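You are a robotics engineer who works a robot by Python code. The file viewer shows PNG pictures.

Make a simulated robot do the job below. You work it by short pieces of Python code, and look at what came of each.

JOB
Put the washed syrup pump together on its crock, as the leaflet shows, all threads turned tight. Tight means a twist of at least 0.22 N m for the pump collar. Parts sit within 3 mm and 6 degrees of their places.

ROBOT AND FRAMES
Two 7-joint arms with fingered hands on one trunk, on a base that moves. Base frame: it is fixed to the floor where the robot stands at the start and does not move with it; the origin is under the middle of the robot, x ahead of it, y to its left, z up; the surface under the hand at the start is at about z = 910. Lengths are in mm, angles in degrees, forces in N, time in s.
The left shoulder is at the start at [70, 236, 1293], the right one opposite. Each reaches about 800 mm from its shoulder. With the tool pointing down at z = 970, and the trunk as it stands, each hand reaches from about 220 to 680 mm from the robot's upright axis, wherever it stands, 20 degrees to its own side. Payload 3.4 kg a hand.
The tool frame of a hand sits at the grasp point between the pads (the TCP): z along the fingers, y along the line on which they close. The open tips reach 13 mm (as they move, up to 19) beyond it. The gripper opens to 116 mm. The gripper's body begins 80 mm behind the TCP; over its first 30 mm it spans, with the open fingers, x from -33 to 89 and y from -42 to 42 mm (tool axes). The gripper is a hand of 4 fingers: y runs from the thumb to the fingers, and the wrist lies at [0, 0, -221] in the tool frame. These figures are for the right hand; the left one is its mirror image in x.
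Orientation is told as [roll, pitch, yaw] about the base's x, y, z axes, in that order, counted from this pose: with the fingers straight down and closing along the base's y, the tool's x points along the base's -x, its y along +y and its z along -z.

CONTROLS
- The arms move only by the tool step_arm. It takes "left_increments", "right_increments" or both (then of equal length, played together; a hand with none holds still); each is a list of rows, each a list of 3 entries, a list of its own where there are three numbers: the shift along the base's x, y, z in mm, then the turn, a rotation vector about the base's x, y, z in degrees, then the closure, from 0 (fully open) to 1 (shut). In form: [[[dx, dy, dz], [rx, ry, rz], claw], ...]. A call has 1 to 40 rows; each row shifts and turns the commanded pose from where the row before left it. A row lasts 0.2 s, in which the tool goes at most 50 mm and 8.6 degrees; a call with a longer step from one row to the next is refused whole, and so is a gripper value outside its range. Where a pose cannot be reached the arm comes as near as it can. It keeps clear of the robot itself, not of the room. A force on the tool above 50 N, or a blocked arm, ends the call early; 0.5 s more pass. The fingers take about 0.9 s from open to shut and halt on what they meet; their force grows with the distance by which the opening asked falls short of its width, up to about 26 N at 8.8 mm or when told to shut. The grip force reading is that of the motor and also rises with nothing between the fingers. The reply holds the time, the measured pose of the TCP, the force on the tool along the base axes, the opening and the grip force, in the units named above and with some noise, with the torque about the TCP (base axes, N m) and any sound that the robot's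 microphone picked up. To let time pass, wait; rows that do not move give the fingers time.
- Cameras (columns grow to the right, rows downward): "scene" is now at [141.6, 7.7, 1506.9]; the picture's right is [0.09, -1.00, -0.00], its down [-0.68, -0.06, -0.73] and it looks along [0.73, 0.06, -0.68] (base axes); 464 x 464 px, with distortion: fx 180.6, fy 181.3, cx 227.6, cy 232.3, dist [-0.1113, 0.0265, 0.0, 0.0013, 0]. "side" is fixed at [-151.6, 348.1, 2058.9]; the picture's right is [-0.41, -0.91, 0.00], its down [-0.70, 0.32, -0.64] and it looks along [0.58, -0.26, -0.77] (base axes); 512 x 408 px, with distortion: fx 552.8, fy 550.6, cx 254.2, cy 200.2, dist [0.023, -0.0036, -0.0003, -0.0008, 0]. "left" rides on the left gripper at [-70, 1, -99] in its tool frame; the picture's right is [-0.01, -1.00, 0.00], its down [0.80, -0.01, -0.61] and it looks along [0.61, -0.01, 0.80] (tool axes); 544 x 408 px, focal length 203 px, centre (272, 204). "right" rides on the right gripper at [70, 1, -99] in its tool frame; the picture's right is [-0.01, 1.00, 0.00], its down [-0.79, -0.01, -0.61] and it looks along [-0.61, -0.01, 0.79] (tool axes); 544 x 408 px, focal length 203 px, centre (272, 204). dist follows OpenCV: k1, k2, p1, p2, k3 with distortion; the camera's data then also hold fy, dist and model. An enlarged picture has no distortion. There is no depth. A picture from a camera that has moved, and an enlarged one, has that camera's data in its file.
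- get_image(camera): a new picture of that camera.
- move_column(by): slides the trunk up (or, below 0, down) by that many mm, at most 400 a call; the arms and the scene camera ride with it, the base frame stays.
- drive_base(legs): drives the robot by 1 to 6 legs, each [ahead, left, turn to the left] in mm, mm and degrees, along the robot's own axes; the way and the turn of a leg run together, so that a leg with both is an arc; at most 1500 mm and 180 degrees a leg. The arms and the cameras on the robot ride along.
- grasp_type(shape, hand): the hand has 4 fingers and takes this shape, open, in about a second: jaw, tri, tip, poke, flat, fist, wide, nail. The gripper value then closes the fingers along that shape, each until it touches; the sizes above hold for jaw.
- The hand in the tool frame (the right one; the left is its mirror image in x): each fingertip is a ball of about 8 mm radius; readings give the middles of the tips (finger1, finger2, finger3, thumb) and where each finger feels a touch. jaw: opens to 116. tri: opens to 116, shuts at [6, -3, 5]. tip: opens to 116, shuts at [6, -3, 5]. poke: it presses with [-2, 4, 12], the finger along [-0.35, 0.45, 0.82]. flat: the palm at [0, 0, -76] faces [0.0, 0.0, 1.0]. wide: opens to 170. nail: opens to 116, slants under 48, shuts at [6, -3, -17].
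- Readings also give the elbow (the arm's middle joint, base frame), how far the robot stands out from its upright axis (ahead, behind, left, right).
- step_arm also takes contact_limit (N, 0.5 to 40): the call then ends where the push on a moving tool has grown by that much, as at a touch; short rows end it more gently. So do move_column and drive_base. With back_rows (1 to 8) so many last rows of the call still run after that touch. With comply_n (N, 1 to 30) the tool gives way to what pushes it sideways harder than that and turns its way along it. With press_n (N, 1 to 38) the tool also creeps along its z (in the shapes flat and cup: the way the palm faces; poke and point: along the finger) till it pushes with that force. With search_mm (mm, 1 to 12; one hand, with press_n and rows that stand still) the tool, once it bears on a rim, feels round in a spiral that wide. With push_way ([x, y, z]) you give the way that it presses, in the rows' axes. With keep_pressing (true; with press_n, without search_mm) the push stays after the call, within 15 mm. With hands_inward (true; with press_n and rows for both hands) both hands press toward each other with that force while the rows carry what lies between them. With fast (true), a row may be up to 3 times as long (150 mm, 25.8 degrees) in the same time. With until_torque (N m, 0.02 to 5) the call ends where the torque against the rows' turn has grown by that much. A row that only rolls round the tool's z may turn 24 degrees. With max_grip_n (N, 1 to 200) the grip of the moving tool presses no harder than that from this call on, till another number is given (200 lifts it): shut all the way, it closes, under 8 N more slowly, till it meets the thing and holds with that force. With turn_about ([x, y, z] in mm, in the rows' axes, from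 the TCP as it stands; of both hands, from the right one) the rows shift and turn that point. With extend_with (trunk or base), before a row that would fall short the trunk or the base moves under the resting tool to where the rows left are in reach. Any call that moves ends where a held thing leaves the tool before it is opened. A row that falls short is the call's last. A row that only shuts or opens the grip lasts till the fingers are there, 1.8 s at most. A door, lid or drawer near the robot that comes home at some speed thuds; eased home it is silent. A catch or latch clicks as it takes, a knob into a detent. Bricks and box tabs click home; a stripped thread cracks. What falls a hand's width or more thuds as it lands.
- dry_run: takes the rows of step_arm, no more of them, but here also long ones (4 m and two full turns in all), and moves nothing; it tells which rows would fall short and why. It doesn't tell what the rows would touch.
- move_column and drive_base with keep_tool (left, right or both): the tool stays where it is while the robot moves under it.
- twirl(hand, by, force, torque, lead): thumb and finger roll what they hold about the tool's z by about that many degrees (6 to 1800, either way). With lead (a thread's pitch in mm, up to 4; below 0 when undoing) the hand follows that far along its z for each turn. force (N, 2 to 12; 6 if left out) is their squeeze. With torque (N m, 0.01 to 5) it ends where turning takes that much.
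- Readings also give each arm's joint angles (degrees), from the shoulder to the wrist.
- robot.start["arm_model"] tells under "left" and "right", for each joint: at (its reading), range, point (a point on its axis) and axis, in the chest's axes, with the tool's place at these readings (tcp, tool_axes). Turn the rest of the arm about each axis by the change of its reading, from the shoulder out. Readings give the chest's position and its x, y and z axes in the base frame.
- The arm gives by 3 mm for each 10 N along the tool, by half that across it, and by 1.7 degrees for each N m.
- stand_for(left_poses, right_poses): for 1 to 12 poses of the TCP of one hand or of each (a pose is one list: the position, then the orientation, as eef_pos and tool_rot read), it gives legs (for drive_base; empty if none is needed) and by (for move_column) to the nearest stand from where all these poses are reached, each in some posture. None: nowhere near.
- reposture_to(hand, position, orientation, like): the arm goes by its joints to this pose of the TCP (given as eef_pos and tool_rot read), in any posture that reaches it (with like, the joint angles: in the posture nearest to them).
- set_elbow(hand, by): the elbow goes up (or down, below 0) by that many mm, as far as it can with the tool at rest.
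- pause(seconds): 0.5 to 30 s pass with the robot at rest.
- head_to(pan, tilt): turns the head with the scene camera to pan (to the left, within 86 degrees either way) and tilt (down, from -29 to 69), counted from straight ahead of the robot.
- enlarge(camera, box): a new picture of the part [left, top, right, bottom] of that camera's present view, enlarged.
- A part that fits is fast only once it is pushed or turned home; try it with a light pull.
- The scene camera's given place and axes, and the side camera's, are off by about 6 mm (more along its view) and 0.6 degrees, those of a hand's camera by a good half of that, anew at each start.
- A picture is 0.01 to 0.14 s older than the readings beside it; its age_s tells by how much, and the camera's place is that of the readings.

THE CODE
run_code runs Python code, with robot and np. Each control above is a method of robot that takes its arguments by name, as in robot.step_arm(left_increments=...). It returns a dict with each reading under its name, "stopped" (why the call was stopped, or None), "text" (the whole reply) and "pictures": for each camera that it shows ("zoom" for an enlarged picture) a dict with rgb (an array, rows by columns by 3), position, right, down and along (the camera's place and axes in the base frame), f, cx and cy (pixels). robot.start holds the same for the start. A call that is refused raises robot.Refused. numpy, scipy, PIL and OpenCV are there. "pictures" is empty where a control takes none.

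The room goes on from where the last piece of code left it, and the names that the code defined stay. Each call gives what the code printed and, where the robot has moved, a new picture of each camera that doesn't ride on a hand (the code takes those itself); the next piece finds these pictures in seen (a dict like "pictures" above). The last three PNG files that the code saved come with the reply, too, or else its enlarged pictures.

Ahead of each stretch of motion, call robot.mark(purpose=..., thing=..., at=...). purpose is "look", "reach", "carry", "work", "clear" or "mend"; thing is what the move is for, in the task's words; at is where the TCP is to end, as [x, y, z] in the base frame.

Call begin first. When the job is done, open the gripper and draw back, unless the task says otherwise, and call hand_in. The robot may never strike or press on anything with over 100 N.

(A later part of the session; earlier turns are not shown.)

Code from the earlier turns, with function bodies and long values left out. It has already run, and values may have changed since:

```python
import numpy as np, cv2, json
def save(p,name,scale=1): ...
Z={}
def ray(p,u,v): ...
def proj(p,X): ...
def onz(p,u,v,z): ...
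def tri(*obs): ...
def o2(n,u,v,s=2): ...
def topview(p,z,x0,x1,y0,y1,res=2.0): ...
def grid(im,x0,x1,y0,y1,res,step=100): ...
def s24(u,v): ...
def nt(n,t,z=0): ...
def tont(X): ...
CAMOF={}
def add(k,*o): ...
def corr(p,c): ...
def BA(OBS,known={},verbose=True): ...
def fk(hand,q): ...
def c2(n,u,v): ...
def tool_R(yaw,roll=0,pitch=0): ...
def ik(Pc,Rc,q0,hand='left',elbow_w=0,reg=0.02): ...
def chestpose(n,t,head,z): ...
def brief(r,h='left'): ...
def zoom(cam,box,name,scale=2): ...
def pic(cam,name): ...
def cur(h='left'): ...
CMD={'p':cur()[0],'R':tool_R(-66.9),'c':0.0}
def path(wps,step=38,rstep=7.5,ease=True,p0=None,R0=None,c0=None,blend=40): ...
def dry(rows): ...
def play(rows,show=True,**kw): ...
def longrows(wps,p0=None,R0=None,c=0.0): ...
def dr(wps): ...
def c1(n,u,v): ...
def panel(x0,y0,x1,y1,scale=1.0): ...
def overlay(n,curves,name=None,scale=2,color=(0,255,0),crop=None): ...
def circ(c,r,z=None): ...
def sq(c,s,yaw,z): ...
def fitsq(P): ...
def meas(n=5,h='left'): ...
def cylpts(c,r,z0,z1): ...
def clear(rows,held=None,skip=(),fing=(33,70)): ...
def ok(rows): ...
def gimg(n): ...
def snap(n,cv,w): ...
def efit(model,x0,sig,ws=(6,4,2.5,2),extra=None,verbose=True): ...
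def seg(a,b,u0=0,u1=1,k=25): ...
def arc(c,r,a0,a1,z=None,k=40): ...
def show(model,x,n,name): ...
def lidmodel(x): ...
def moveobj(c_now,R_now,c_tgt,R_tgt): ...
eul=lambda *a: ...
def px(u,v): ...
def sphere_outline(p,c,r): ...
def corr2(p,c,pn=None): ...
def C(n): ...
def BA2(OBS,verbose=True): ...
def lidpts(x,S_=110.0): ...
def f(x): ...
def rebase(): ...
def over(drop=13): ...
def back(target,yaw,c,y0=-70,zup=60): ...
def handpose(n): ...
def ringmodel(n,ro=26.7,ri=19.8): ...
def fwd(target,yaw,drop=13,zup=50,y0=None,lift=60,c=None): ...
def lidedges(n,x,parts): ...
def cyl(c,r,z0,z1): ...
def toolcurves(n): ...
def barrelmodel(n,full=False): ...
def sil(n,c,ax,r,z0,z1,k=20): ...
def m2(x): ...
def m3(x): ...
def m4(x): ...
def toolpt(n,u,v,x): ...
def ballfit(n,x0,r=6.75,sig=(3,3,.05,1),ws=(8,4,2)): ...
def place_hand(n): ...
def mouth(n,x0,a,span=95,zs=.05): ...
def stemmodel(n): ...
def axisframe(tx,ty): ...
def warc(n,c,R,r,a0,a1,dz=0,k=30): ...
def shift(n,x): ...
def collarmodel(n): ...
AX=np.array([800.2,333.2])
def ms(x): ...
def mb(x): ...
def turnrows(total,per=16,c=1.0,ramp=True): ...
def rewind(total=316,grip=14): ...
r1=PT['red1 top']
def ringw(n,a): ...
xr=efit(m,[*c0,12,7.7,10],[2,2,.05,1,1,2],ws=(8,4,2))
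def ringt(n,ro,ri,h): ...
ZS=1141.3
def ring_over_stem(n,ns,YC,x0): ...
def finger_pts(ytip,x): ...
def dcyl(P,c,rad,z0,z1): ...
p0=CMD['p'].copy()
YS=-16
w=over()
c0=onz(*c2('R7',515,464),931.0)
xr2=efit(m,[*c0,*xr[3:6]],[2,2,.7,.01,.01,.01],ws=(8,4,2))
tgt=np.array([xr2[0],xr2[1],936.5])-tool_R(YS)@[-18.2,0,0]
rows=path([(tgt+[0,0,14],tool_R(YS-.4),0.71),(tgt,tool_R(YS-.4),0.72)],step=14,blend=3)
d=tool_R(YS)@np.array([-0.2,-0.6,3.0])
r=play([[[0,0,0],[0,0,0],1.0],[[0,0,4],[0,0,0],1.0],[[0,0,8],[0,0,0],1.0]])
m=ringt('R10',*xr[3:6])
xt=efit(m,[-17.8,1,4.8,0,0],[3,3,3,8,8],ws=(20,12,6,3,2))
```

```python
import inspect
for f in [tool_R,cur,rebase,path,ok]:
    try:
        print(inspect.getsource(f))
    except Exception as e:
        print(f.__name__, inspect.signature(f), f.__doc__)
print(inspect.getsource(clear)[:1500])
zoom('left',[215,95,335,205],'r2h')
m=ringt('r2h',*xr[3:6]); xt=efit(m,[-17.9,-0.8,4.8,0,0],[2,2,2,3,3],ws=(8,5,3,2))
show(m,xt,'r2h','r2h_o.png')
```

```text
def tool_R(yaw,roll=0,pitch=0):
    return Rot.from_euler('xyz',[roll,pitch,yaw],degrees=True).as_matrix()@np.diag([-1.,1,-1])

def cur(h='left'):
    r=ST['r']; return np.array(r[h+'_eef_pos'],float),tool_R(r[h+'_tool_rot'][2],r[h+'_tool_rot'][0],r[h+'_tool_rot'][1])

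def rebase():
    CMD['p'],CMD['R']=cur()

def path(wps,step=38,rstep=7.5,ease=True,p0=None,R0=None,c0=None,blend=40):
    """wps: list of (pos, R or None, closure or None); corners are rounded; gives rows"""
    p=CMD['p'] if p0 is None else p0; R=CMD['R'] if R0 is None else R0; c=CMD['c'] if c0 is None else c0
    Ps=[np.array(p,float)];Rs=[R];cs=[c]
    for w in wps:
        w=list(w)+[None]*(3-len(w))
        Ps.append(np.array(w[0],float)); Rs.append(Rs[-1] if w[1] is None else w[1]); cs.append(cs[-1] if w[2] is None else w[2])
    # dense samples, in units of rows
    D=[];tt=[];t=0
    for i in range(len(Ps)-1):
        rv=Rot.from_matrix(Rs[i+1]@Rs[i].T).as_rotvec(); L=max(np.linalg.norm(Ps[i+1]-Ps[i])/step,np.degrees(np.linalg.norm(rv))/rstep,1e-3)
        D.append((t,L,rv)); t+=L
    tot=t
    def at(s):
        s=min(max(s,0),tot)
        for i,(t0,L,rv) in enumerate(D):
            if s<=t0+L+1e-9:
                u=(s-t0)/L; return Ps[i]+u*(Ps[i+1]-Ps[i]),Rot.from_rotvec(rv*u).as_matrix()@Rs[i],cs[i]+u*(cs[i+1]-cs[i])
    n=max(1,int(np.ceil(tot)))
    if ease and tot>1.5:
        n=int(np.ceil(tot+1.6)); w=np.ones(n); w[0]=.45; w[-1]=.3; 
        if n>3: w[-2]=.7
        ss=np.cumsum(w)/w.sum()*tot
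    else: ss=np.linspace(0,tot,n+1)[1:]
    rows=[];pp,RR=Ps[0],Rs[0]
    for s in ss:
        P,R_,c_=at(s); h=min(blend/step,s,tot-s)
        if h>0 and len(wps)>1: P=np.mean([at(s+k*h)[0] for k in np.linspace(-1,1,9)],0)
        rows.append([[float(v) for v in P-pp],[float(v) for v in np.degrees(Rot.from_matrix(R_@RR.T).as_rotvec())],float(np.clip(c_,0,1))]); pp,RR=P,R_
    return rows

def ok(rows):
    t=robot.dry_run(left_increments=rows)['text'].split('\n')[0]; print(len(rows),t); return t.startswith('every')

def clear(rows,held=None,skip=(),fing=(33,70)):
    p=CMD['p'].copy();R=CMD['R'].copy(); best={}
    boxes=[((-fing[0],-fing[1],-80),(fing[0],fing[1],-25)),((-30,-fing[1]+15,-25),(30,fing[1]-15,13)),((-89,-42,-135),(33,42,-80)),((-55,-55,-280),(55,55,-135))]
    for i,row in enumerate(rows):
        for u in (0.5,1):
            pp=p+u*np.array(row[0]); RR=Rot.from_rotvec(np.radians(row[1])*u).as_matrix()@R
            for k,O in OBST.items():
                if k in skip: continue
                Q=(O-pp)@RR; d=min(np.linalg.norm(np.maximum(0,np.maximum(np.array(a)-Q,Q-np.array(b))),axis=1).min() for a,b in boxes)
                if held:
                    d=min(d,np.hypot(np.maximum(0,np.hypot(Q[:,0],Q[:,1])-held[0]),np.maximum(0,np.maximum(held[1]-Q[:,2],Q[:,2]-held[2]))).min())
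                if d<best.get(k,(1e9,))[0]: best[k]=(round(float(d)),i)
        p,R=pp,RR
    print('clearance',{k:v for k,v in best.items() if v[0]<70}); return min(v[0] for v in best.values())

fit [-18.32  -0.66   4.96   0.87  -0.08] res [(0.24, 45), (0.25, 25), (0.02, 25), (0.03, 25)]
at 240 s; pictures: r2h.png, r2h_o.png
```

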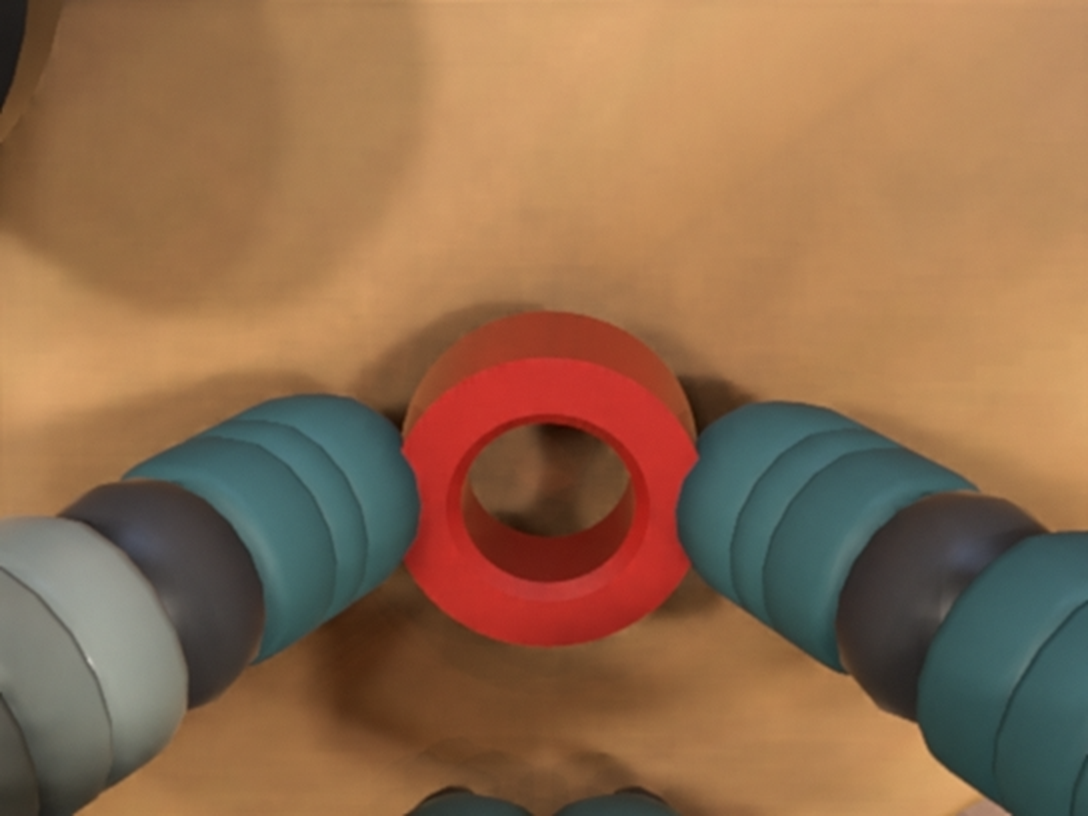

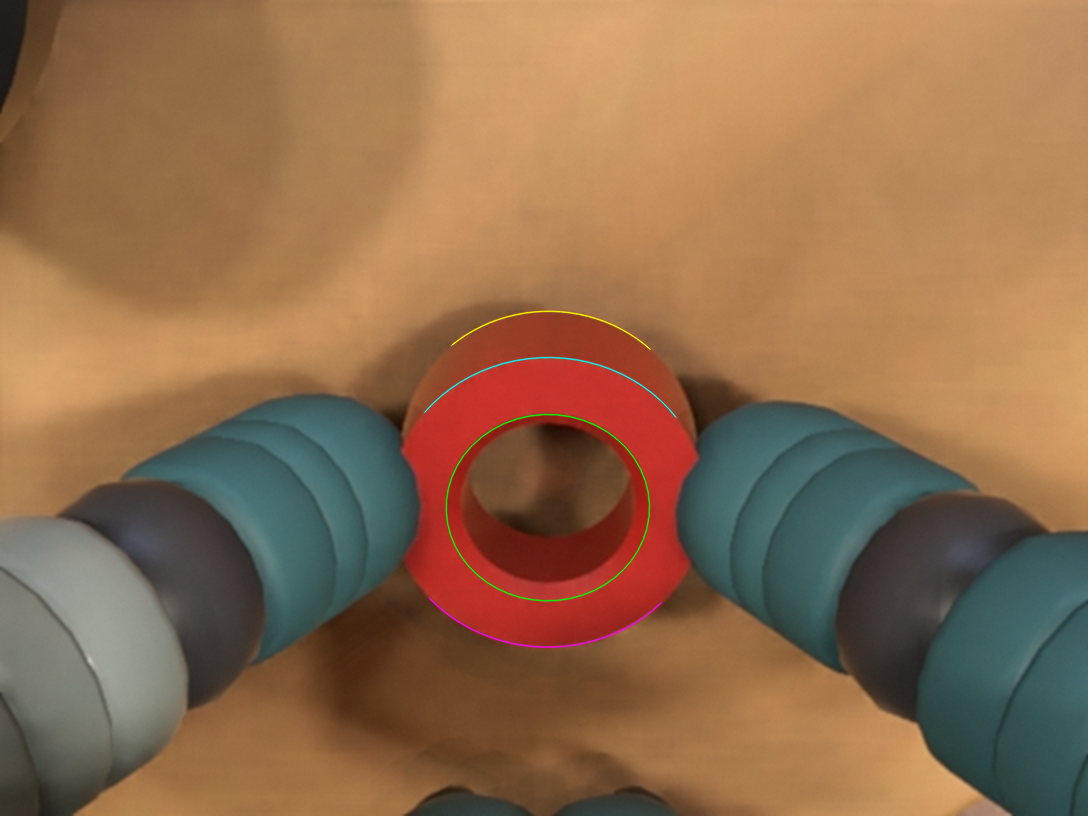

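```python
rebase()
p0=CMD['p'].copy(); print(tont(p0))
YC=-70
RC=tool_R(YC)
off=np.array([xt[0]-0.85,xt[1],0])   # ring centre in tool
tgt=np.array([AX[0],AX[1],0])-RC@off; tgt[2]=ZS+8+xt[2]+9.7
print('target',tgt,tont(tgt))
w1=[(p0+[0,0,45],tool_R(-20),None),(nt(480,-300,1120),tool_R(-55),None),(nt(555,-190,1200),tool_R(-68),None)]
w2=[(nt(690,-92,1228),RC,None),(nt(810,-22,1208),RC,None),(tgt+[0,0,25],RC,None),(tgt,RC,None)]
rows=path(w1+w2,blend=25)
d=robot.dry_run(left_increments=rows); print(len(rows),d['text'])
clear(rows,held=None)
print({k:v for k,v in d.items() if k not in('text','pictures')})
```

```text
[ 383.72838154 -364.72682819  945.2       ]
target [ 794.26822263  351.43709187 1163.95810248] [ 868.50213601    8.60690201 1163.95810248]
23 every row is in reach
left fingertips at the last pose, as now bent (base frame): [[817.0, 339.0, 1159.0], [793.0, 371.0, 1160.0], [782.0, 367.0, 1160.0], [784.0, 327.0, 1160.0]]
clearance {'leaflet': (30, 13), 'head': (8, 1), 'crock': (9, 22)}
{'stopped': None, 'every row is in reach': '', 'left fingertips at the last pose, as now bent (base frame)': [[817.0, 339.0, 1159.0], [793.0, 371.0, 1160.0], [782.0, 367.0, 1160.0], [784.0, 327.0, 1160.0]]}
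at 240 s; pictures: scene, side
```

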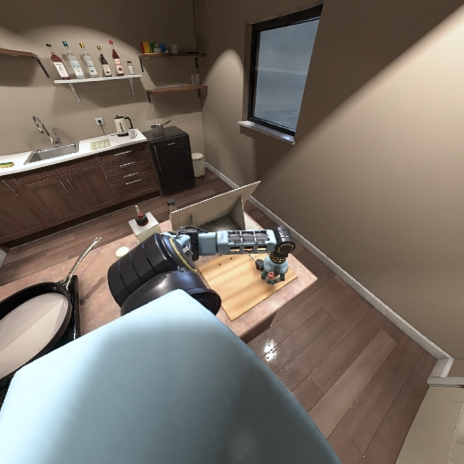

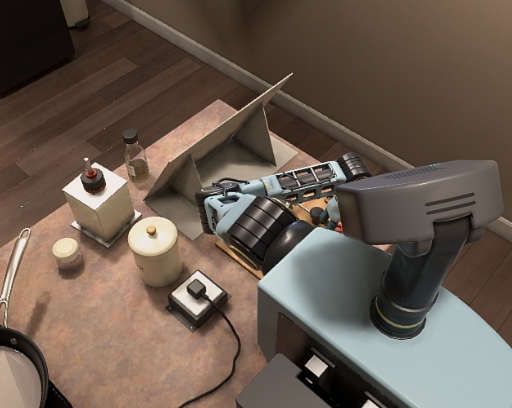

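```python
robot.mark(purpose='carry',thing='red ring',at=[float(tgt[0]),float(tgt[1]),1111.0])
P=CMD['p']+np.cumsum([r[0] for r in rows],0)
k=int(np.argmin(np.linalg.norm(P-nt(520,-240,1165),axis=1)))+1
print(k,tont(P[k-1]))
r=play(rows[:k]); print('elbow',r['left_elbow'],tont(r['left_elbow']),r['left_joint angles'])
if not r['stopped'] and r['left_elbow'][2]>1300:
    r=play(rows[k:]); print('elbow',r['left_elbow'],r['left_joint angles'])
    zoom('left',[215,95,335,205],'r2a'); zoom('scene',[115,178,165,230],'r2s')
```

```text
9 [ 521.18220302 -239.59943557 1163.92768323]
t 242.8 stopped None pos [575.5, -13.2, 1163.8] nt [ 523.3 -239.8 1163.8] rot [-0.5, 0.1, -62.1] F [0.1, -0.3, -0.1] M [-0.01, 0.02, -0.01] gap 13.2 grip 4.6 q [26.9, 124.2, -40.7, 126.5, 110.9, -65.7, 107.1]
["left joints allow a turn about the tool's z of: [280.0, -80.0]"]
elbow [497.8, 258.2, 1501.5] [ 559.33245739   40.24030449 1501.5       ] [26.9, 124.2, -40.7, 126.5, 110.9, -65.7, 107.1]
t 246.8 stopped None pos [794.9, 352.2, 1163.5] nt [ 869.4    9.1 1163.5] rot [-0.6, -0.2, -69.9] F [0.1, -0.4, -0.8] M [-0.03, -0.02, 0.03] gap 13.2 grip 5.0 q [64.4, 117.9, -87.1, 49.2, 112.3, -83.3, 17.2]
["left joints allow a turn about the tool's z of: [190.0, -160.0]"]
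elbow [493.4, 312.1, 1411.0] [64.4, 117.9, -87.1, 49.2, 112.3, -83.3, 17.2]
at 247 s; pictures: scene, side, r2a.png, r2s.png
```

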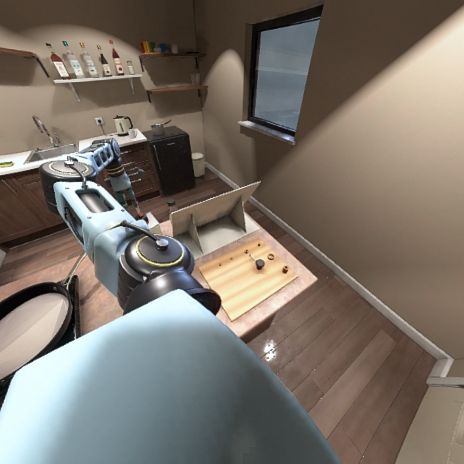

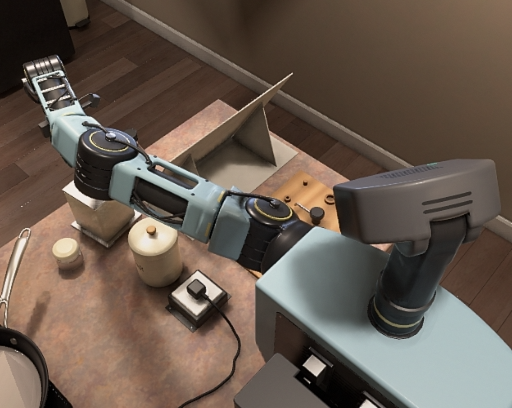

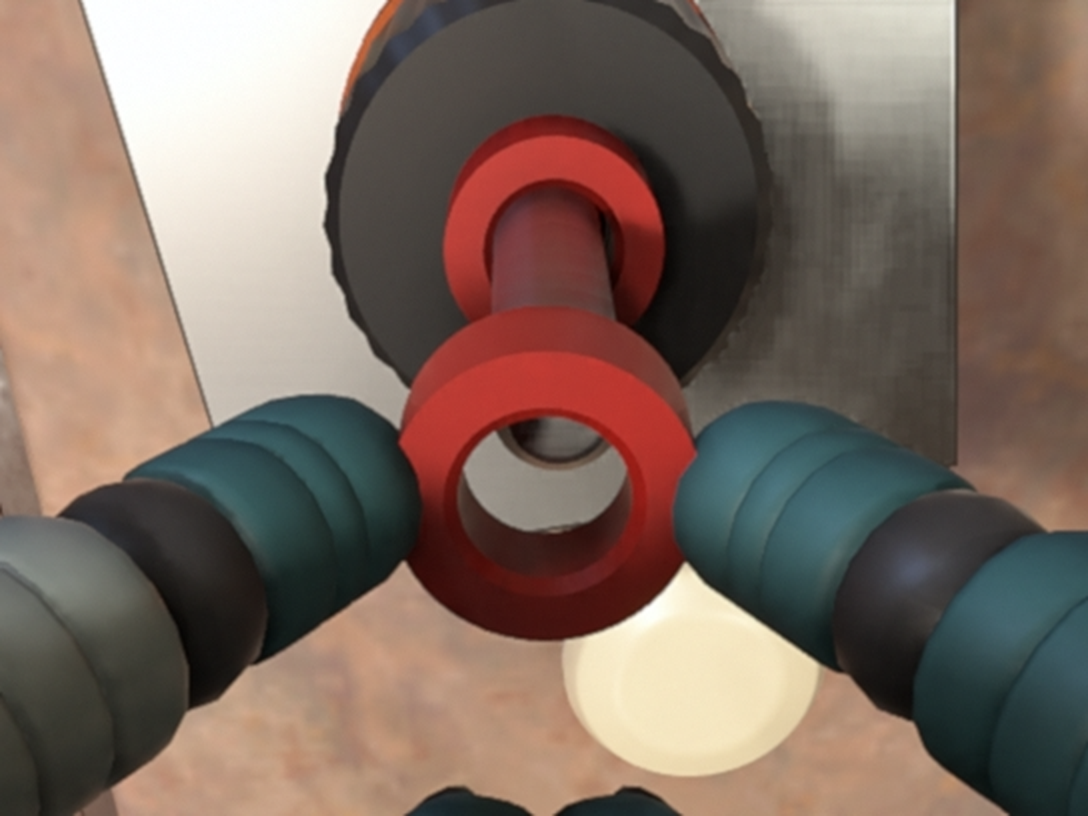

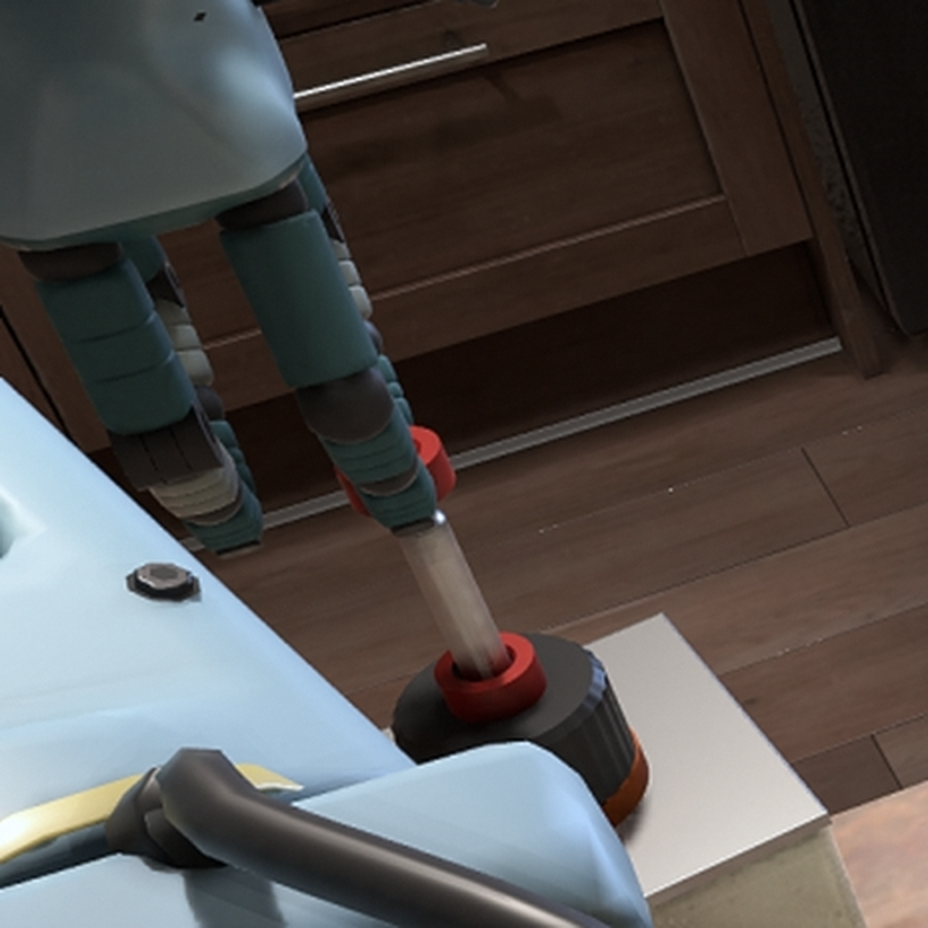

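```python
xt,cb,m=ring_over_stem('r2a','r2s',YC,xt)
print('ring bottom centre',cb.round(1),'hand',handpose('r2a')[0].round(1),cur()[0])
# collar top and first ring, stem
ph,Rh=handpose('r2a')
def mc(x):
    c=np.array([x[0],x[1],0]); 
    return [('r2a',arc(c,x[2],YC-90,YC+120,1084.6)),('r2a',arc(c,x[2],YC+240,YC+270,1084.6))]
xc=efit(mc,[AX[0]-.3,AX[1]+.8,25.5],[3,3,3],ws=(14,8,4,2))
def ms(x):
    c=np.array([x[0],x[1],0]); return [('r2a',arc(c,x[2],YC+180-50,YC+180+50,ZS-1.5))]+sil('r2a',c,np.array([0,0,1.]),6.0,1100,1122)
xs=efit(ms,[xc[0],xc[1],5.5],[2,2,1],ws=(8,4,2))
overlay('r2a',[c for _,c in mc(xc)]+[c for _,c in ms(xs)]+[circ([cb[0],cb[1],0],5.5,ZS-1.5)],'r2a_o.png')
print('offset to collar (tool)',(Rh.T@np.array([xc[0]-cb[0],xc[1]-cb[1],0])).round(2),'to stem',(Rh.T@np.array([xs[0]-cb[0],xs[1]-cb[1],0])).round(2))
```

```text
fit [-18.64  -0.46   5.33   0.91  -0.34] res [(0.12, 44), (0.02, 25), (0.01, 25), (0.25, 25)]
ring bottom centre [ 801.4  334.  1148.1] hand [ 795.7  351.8 1163.1] [ 794.9  352.2 1163.5]
fit [800.71 332.57  25.41] res [(0.78, 14), (0.49, 18)]
fit [800.36 332.94   5.36] res [(0.35, 26), (0.05, 20), (0.17, 14)]
offset to collar (tool) [-1.1  -1.16  0.01] to stem [-0.63 -1.35  0.01]
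at 247 s; pictures: r2a_o.png
```

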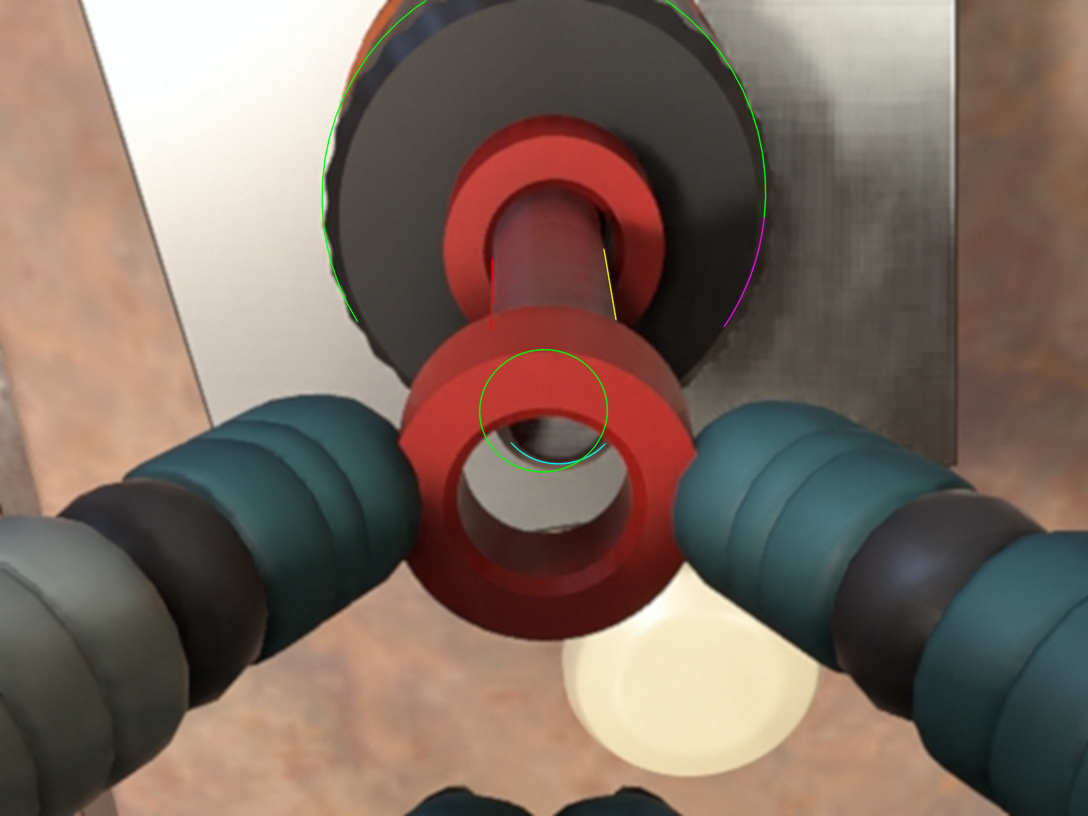

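```python
rows=[[[-0.85,-0.9,-3.0],[0,0,0],1.0]]+[[[0,0,-4.8],[0,0,0],1.0]]*10+[[[0,0,-2.0],[0,0,0],1.0]]*3
r=play(rows,contact_limit=2.5)
zoom('left',[215,95,335,205],'r2b'); zoom('scene',[115,178,165,230],'r2t')
```

```text
t 250.2 stopped stopped in row 14 (left hand): the force on the tool changed by as much as was asked; the commanded pose now lies on the row's line, as far along as the tool got pos [794.8, 349.5, 1109.7] nt [ 868.2    6.6 1109.7] rot [-0.6, -0.3, -69.9] F [0.5, 0.3, 0.9] M [-0.02, -0.04, 0.02] gap 13.3 grip 4.7 q [70.3, 115.9, -98.6, 50.0, 114.5, -76.2, 17.3]
["left joints allow a turn about the tool's z of: [190.0, -160.0]", "stopped in row 14 (left hand): the force on the tool changed by as much as was asked; the commanded pose now lies on the row's line, as far along as the tool got"]
at 250 s; pictures: scene, side, r2b.png, r2t.png
```

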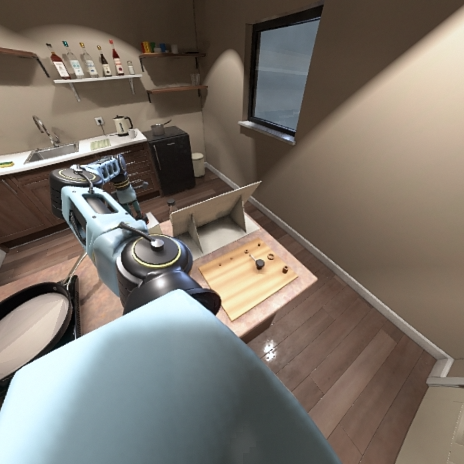

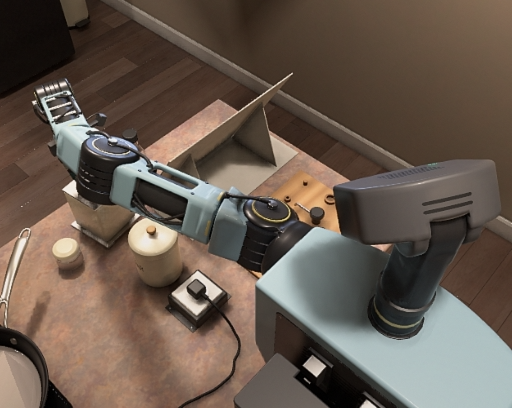

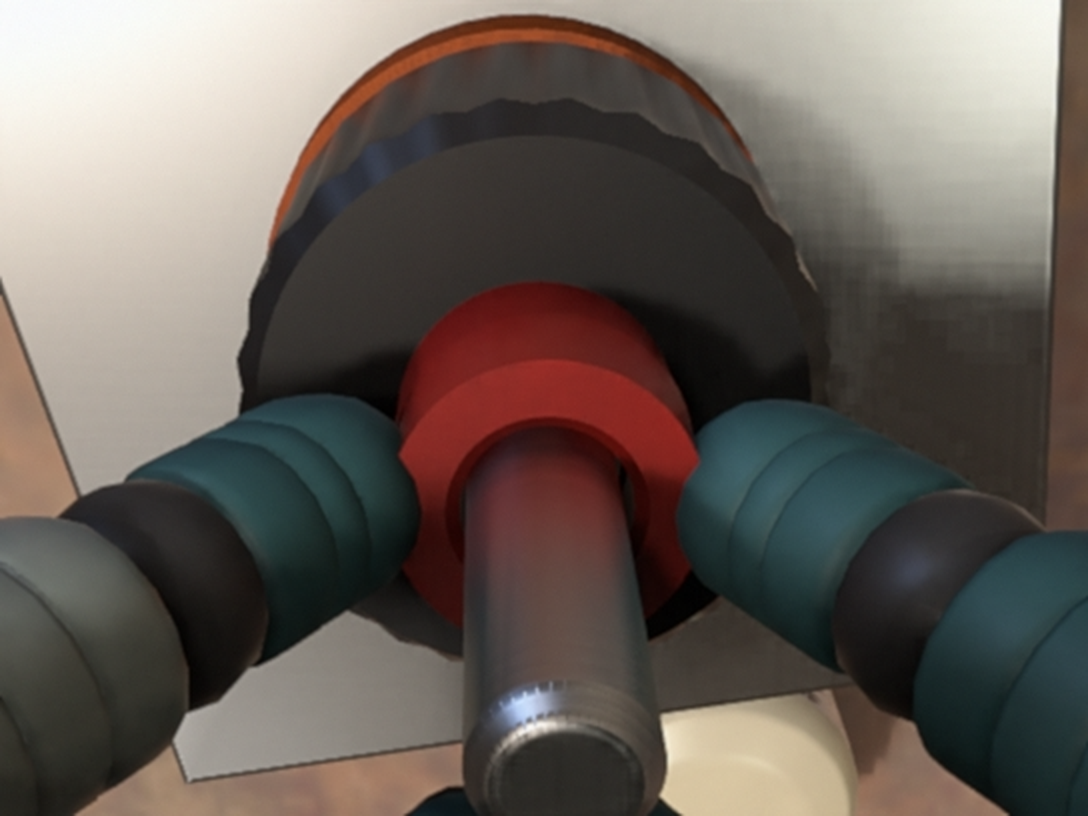

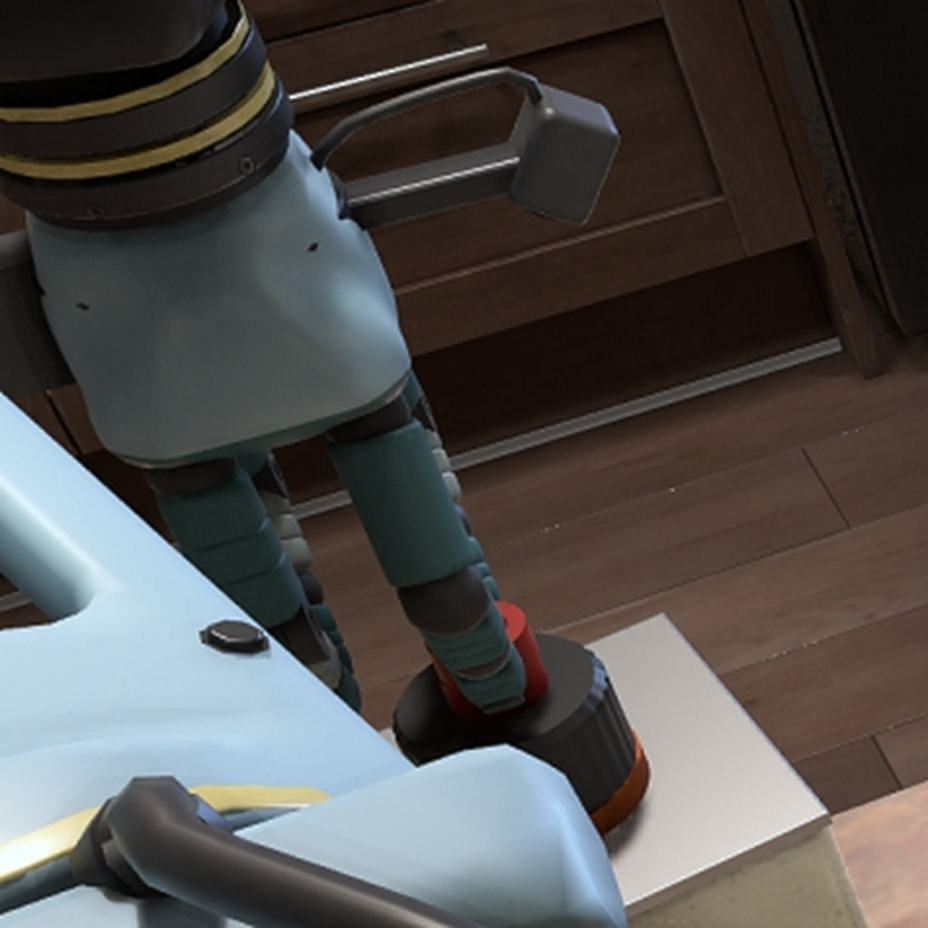

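```python
zoom('scene',[238,242,282,280],'hs'); zoom('side',[285,190,340,234],'hd')
print([k for k in Z.keys()])
```

```text
['a1', 'a2', 'a3', 'b1', 'b2', 'b3', 'z0', 'z1', 'z2', 'a4', 'c1', 'c2', 'r1', 'r2', 'l1', 'R0', 'L0', 's1', 's2', 'L1', 'L2', 'L3', 'L4', 'L5', 's3', 'L6', 'L7', 's4', 'L8', 's5', 's6', 'L9', 's7', 's8', 'L10', 's9', 's10', 'L11', 'G1', 'G0', 's11', 'G2', 'G3', 'G4', 'G5', 's12', 'G6', 's13', 'G7', 'G8', 'B0', 'B1', 'B2', 'B3', 'B4', 'B5', 's14', 's15', 'B6', 's16', 'B7', 's17', 'K0', 'K1', 'K2', 's18', 'K3', 'K4', 'K5', 's19', 'K6', 'K7', 's20', 'P1', 's21', 'P2', 'P3', 's22', 'P4', 'P5', 'P6', 'P7', 's23', 'P8', 'P9', 'Q1', 'Q2', 'Q3', 'Q4', 's24', 'Q5', 's25', 'Q6', 's26', 'C1', 's27', 'C2', 'C3', 'C4', 's28', 'C5', 'C6', 's29', 'C7', 's30', 'C8', 's31', 'C9', 's32', 'C10', 's33', 'C11', 'R1', 's34', 'R2', 'R3', 'R4', 's35', 'R5', 's36', 'R6', 'R7', 's37', 'R8', 'R9', 'R10', 'r2h', 'r2a', 'r2s', 'r2b', 'r2t', 'hs', 'hd']
at 250 s; pictures: hs.png, hd.png
```

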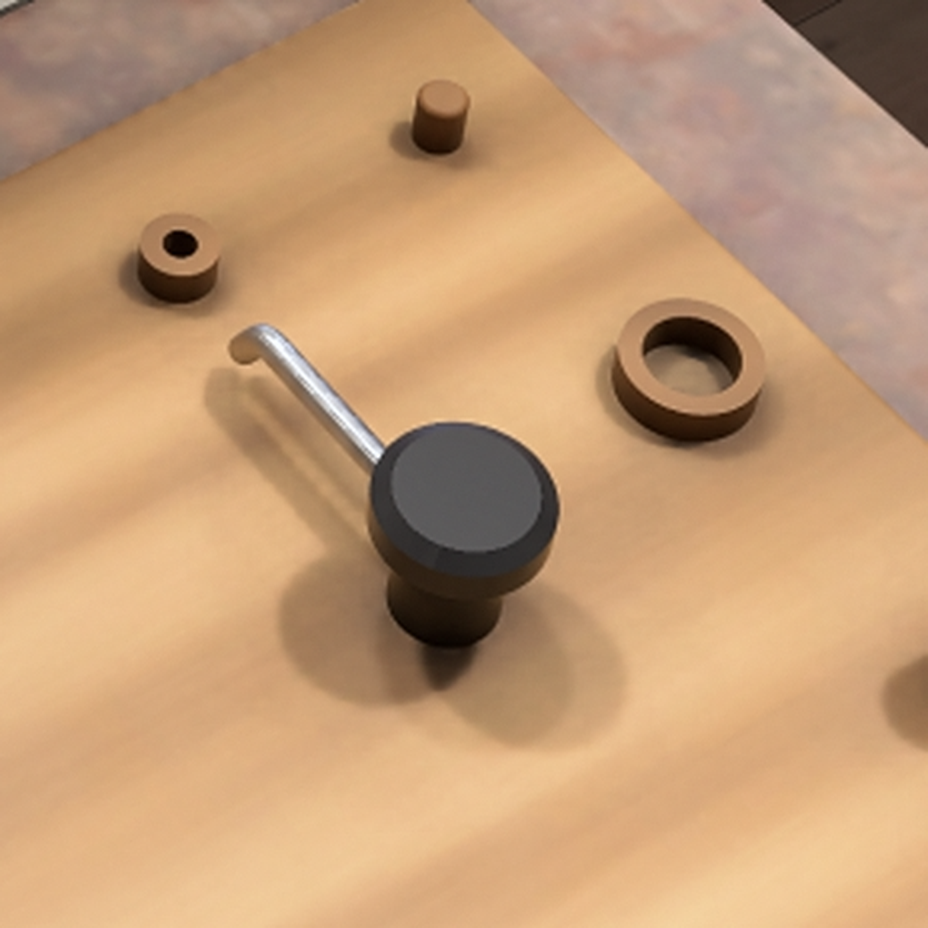

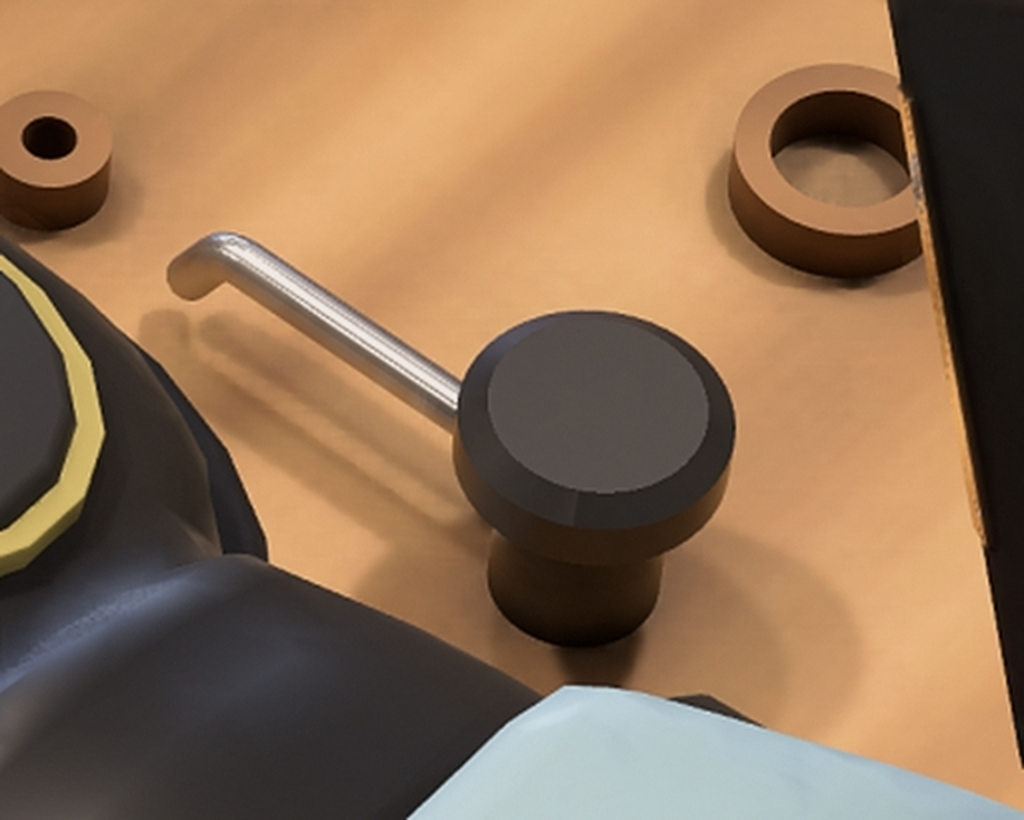

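```python
print(tri(c2('hs',467,486),c2('hd',598,402)))
print('bend',tri(c2('hs',262,334),c2('hd',228,247)), 'tip',tri(c2('hs',243,352),c2('hd',186,281)))
def camdir(n,c):
    v=C(n)['position']-np.array(c); return np.degrees(np.arctan2(v[1],v[0]))
def mhead(x,names=('hs','hd')):
    cx,cy,zt,r1,r2,hc,hb,rs,zs=x[:9]; c=np.array([cx,cy,0.]); o=[]
    for n in names:
        a=camdir(n,[cx,cy,zt])
        o+=[(n,arc(c,r1,a-120,a+120,zt,k=50)),(n,arc(c,r2,a-100,a+100,zt-hc)),(n,arc(c,r2,a+100,a+140,zt-hc,k=10)),(n,arc(c,r2,a+40,a+75,zt-hb,k=12)),(n,arc(c,r2,a-75,a-40,zt-hb,k=12)),(n,arc(c,rs,a-80,a+80,zt-zs))]
    return o
xh=efit(mhead,[567.6,-156.4,959,15.5,19.5,3,11,12,37],[4,4,4,3,3,3,4,3,6],ws=(10,6,4,2))
show(mhead,xh,'hs','hs_o.png'); show(mhead,xh,'hd','hd_o.png')
```

```text
(array([ 569.7, -158. ,  956.8]), [0.0, 0.0])
bend (array([ 624.2, -130.2,  943.1]), [0.1, 0.1]) tip (array([ 634.7, -130.2,  923.4]), [0.2, 0.2])
fit [ 568.62 -157.28  959.91   16.56   19.02    5.3    13.19   11.96   41.36] res [(0.36, 28), (0.26, 40), (0.01, 10), (0.27, 12), (0.25, 12), (0.29, 40), (0.52, 24), (0.24, 40), (0.01, 10), (0.23, 12), (0.01, 12), (0.19, 40)]
at 250 s; pictures: hs_o.png, hd_o.png
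```

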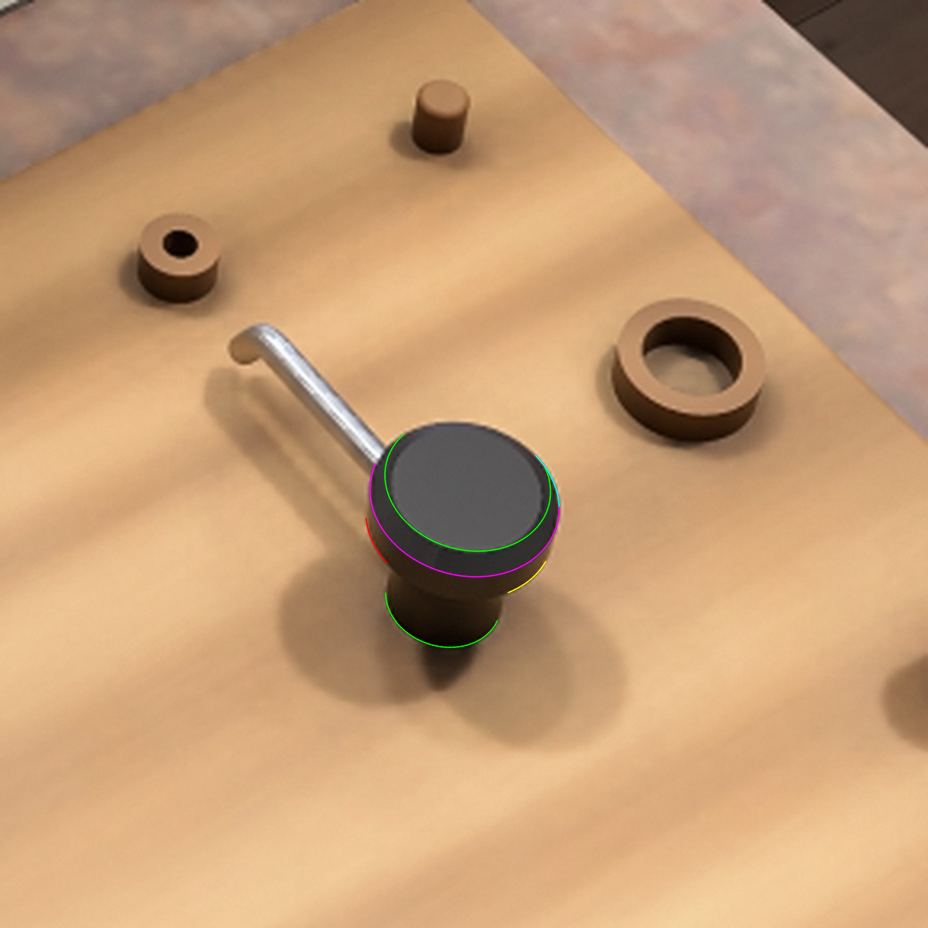

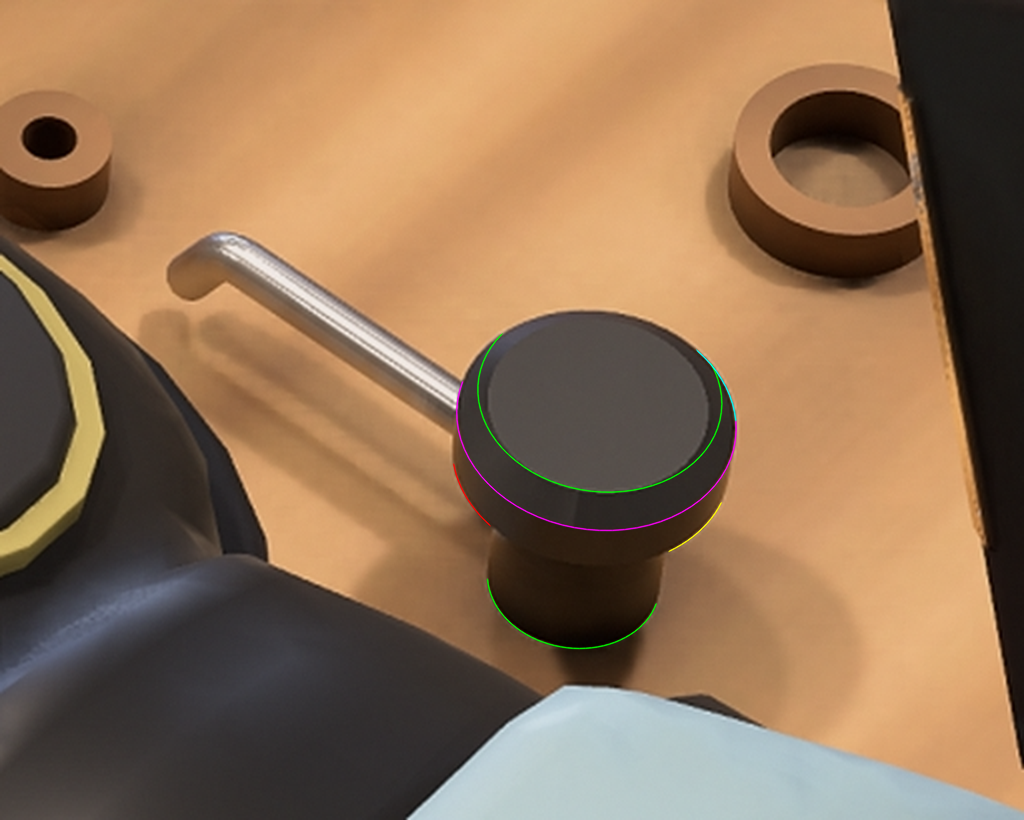

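```python
xh=efit(mhead,[568.6,-157.3,958.5,15,19,3.8,12,12,40],[2,2,2,.3,1,2,3,2,4],ws=(4,3,2))
show(mhead,xh,'hd','hd_o.png')
hp=np.array([xh[0],xh[1],xh[2]])
for n in Z:
    if CAMOF.get(n)=='left':
        try:
            p=C(n); uv=proj(p,hp); H,W=p['rgb'].shape[:2]
            d=(hp-p['position'])@p['along']
            if d>0 and 0<uv[0]<W and 0<uv[1]<H: print(n,uv.round(),round(d),round(p['f']/d,2),(H,W))
        except Exception as e: print(n,e)
```

```text
fit [ 568.61 -157.27  957.7    15.02   19.02    3.07   10.97   11.96   39.14] res [(0.26, 50), (0.26, 40), (0.01, 10), (0.26, 12), (0.24, 12), (0.28, 40), (0.24, 50), (0.24, 40), (0.01, 10), (0.24, 12), (0.01, 12), (0.21, 40)]
l1 [532. 136.] 305 1.7 (408, 544)
L0 [539.  54.] 305 0.67 (408, 544)
L1 [330. 236.] 581 0.35 (408, 544)
B0 [218. 179.] 292 0.7 (408, 544)
B1 [ 91. 296.] 292 2.19 (408, 544)
B2 [512. 357.] 292 2.91 (408, 544)
B3 [ 80. 225.] 258 2.47 (408, 544)
B4 [ 76. 257.] 257 2.49 (408, 544)
P6 [368. 265.] 565 0.36 (408, 544)
Q3 [172. 383.] 214 3.89 (408, 544)
R8 [179.  76.] 97 2.1 (408, 544)
at 250 s; pictures: hd_o.png
```

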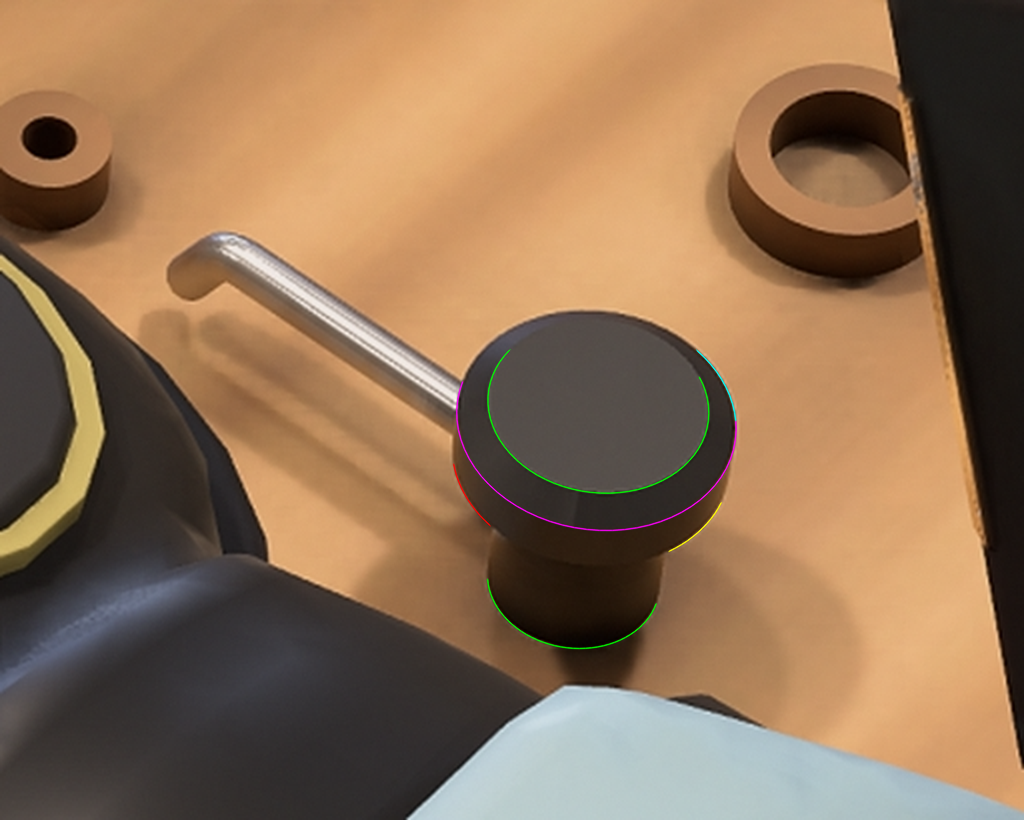

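```python
HD=[15,19,3.07,11,12,39.1]
def mh2(names):
    def m(x):
        cx,cy,zt=x[:3]; c=np.array([cx,cy,0.]); o=[]
        for n in names:
            a=camdir(n,[cx,cy,zt])
            o+=[(n,arc(c,15,a-110,a+110,zt,k=50)),(n,arc(c,19,a-80,a+80,zt-3.07)),(n,arc(c,12,a-60,a+60,zt-39.1))]
        return o
    return m
for n in ['B1','B3','B4','R8']:
    m=mh2([n]); x=efit(m,[567.5,-156.3,960],[4,4,4],ws=(8,5,3,2)); show(m,x,n,n+'_o.png') if n in('B3','R8','B1') else None
```

```text
fit [ 567.75 -155.    958.32] res [(0.15, 37), (0.26, 30), (0.03, 38)]
fit [ 567.86 -156.8   959.73] res [(0.03, 24), (0.09, 16), (0.85, 3)]
fit [ 568.74 -175.85  986.71] res [(0.68, 12), (0.54, 7), (0.36, 13)]
fit [ 567.98 -158.16  968.38] res [(0.63, 32), (0.69, 21), (0.85, 24)]
at 250 s; pictures: B1_o.png, B3_o.png, R8_o.png
```

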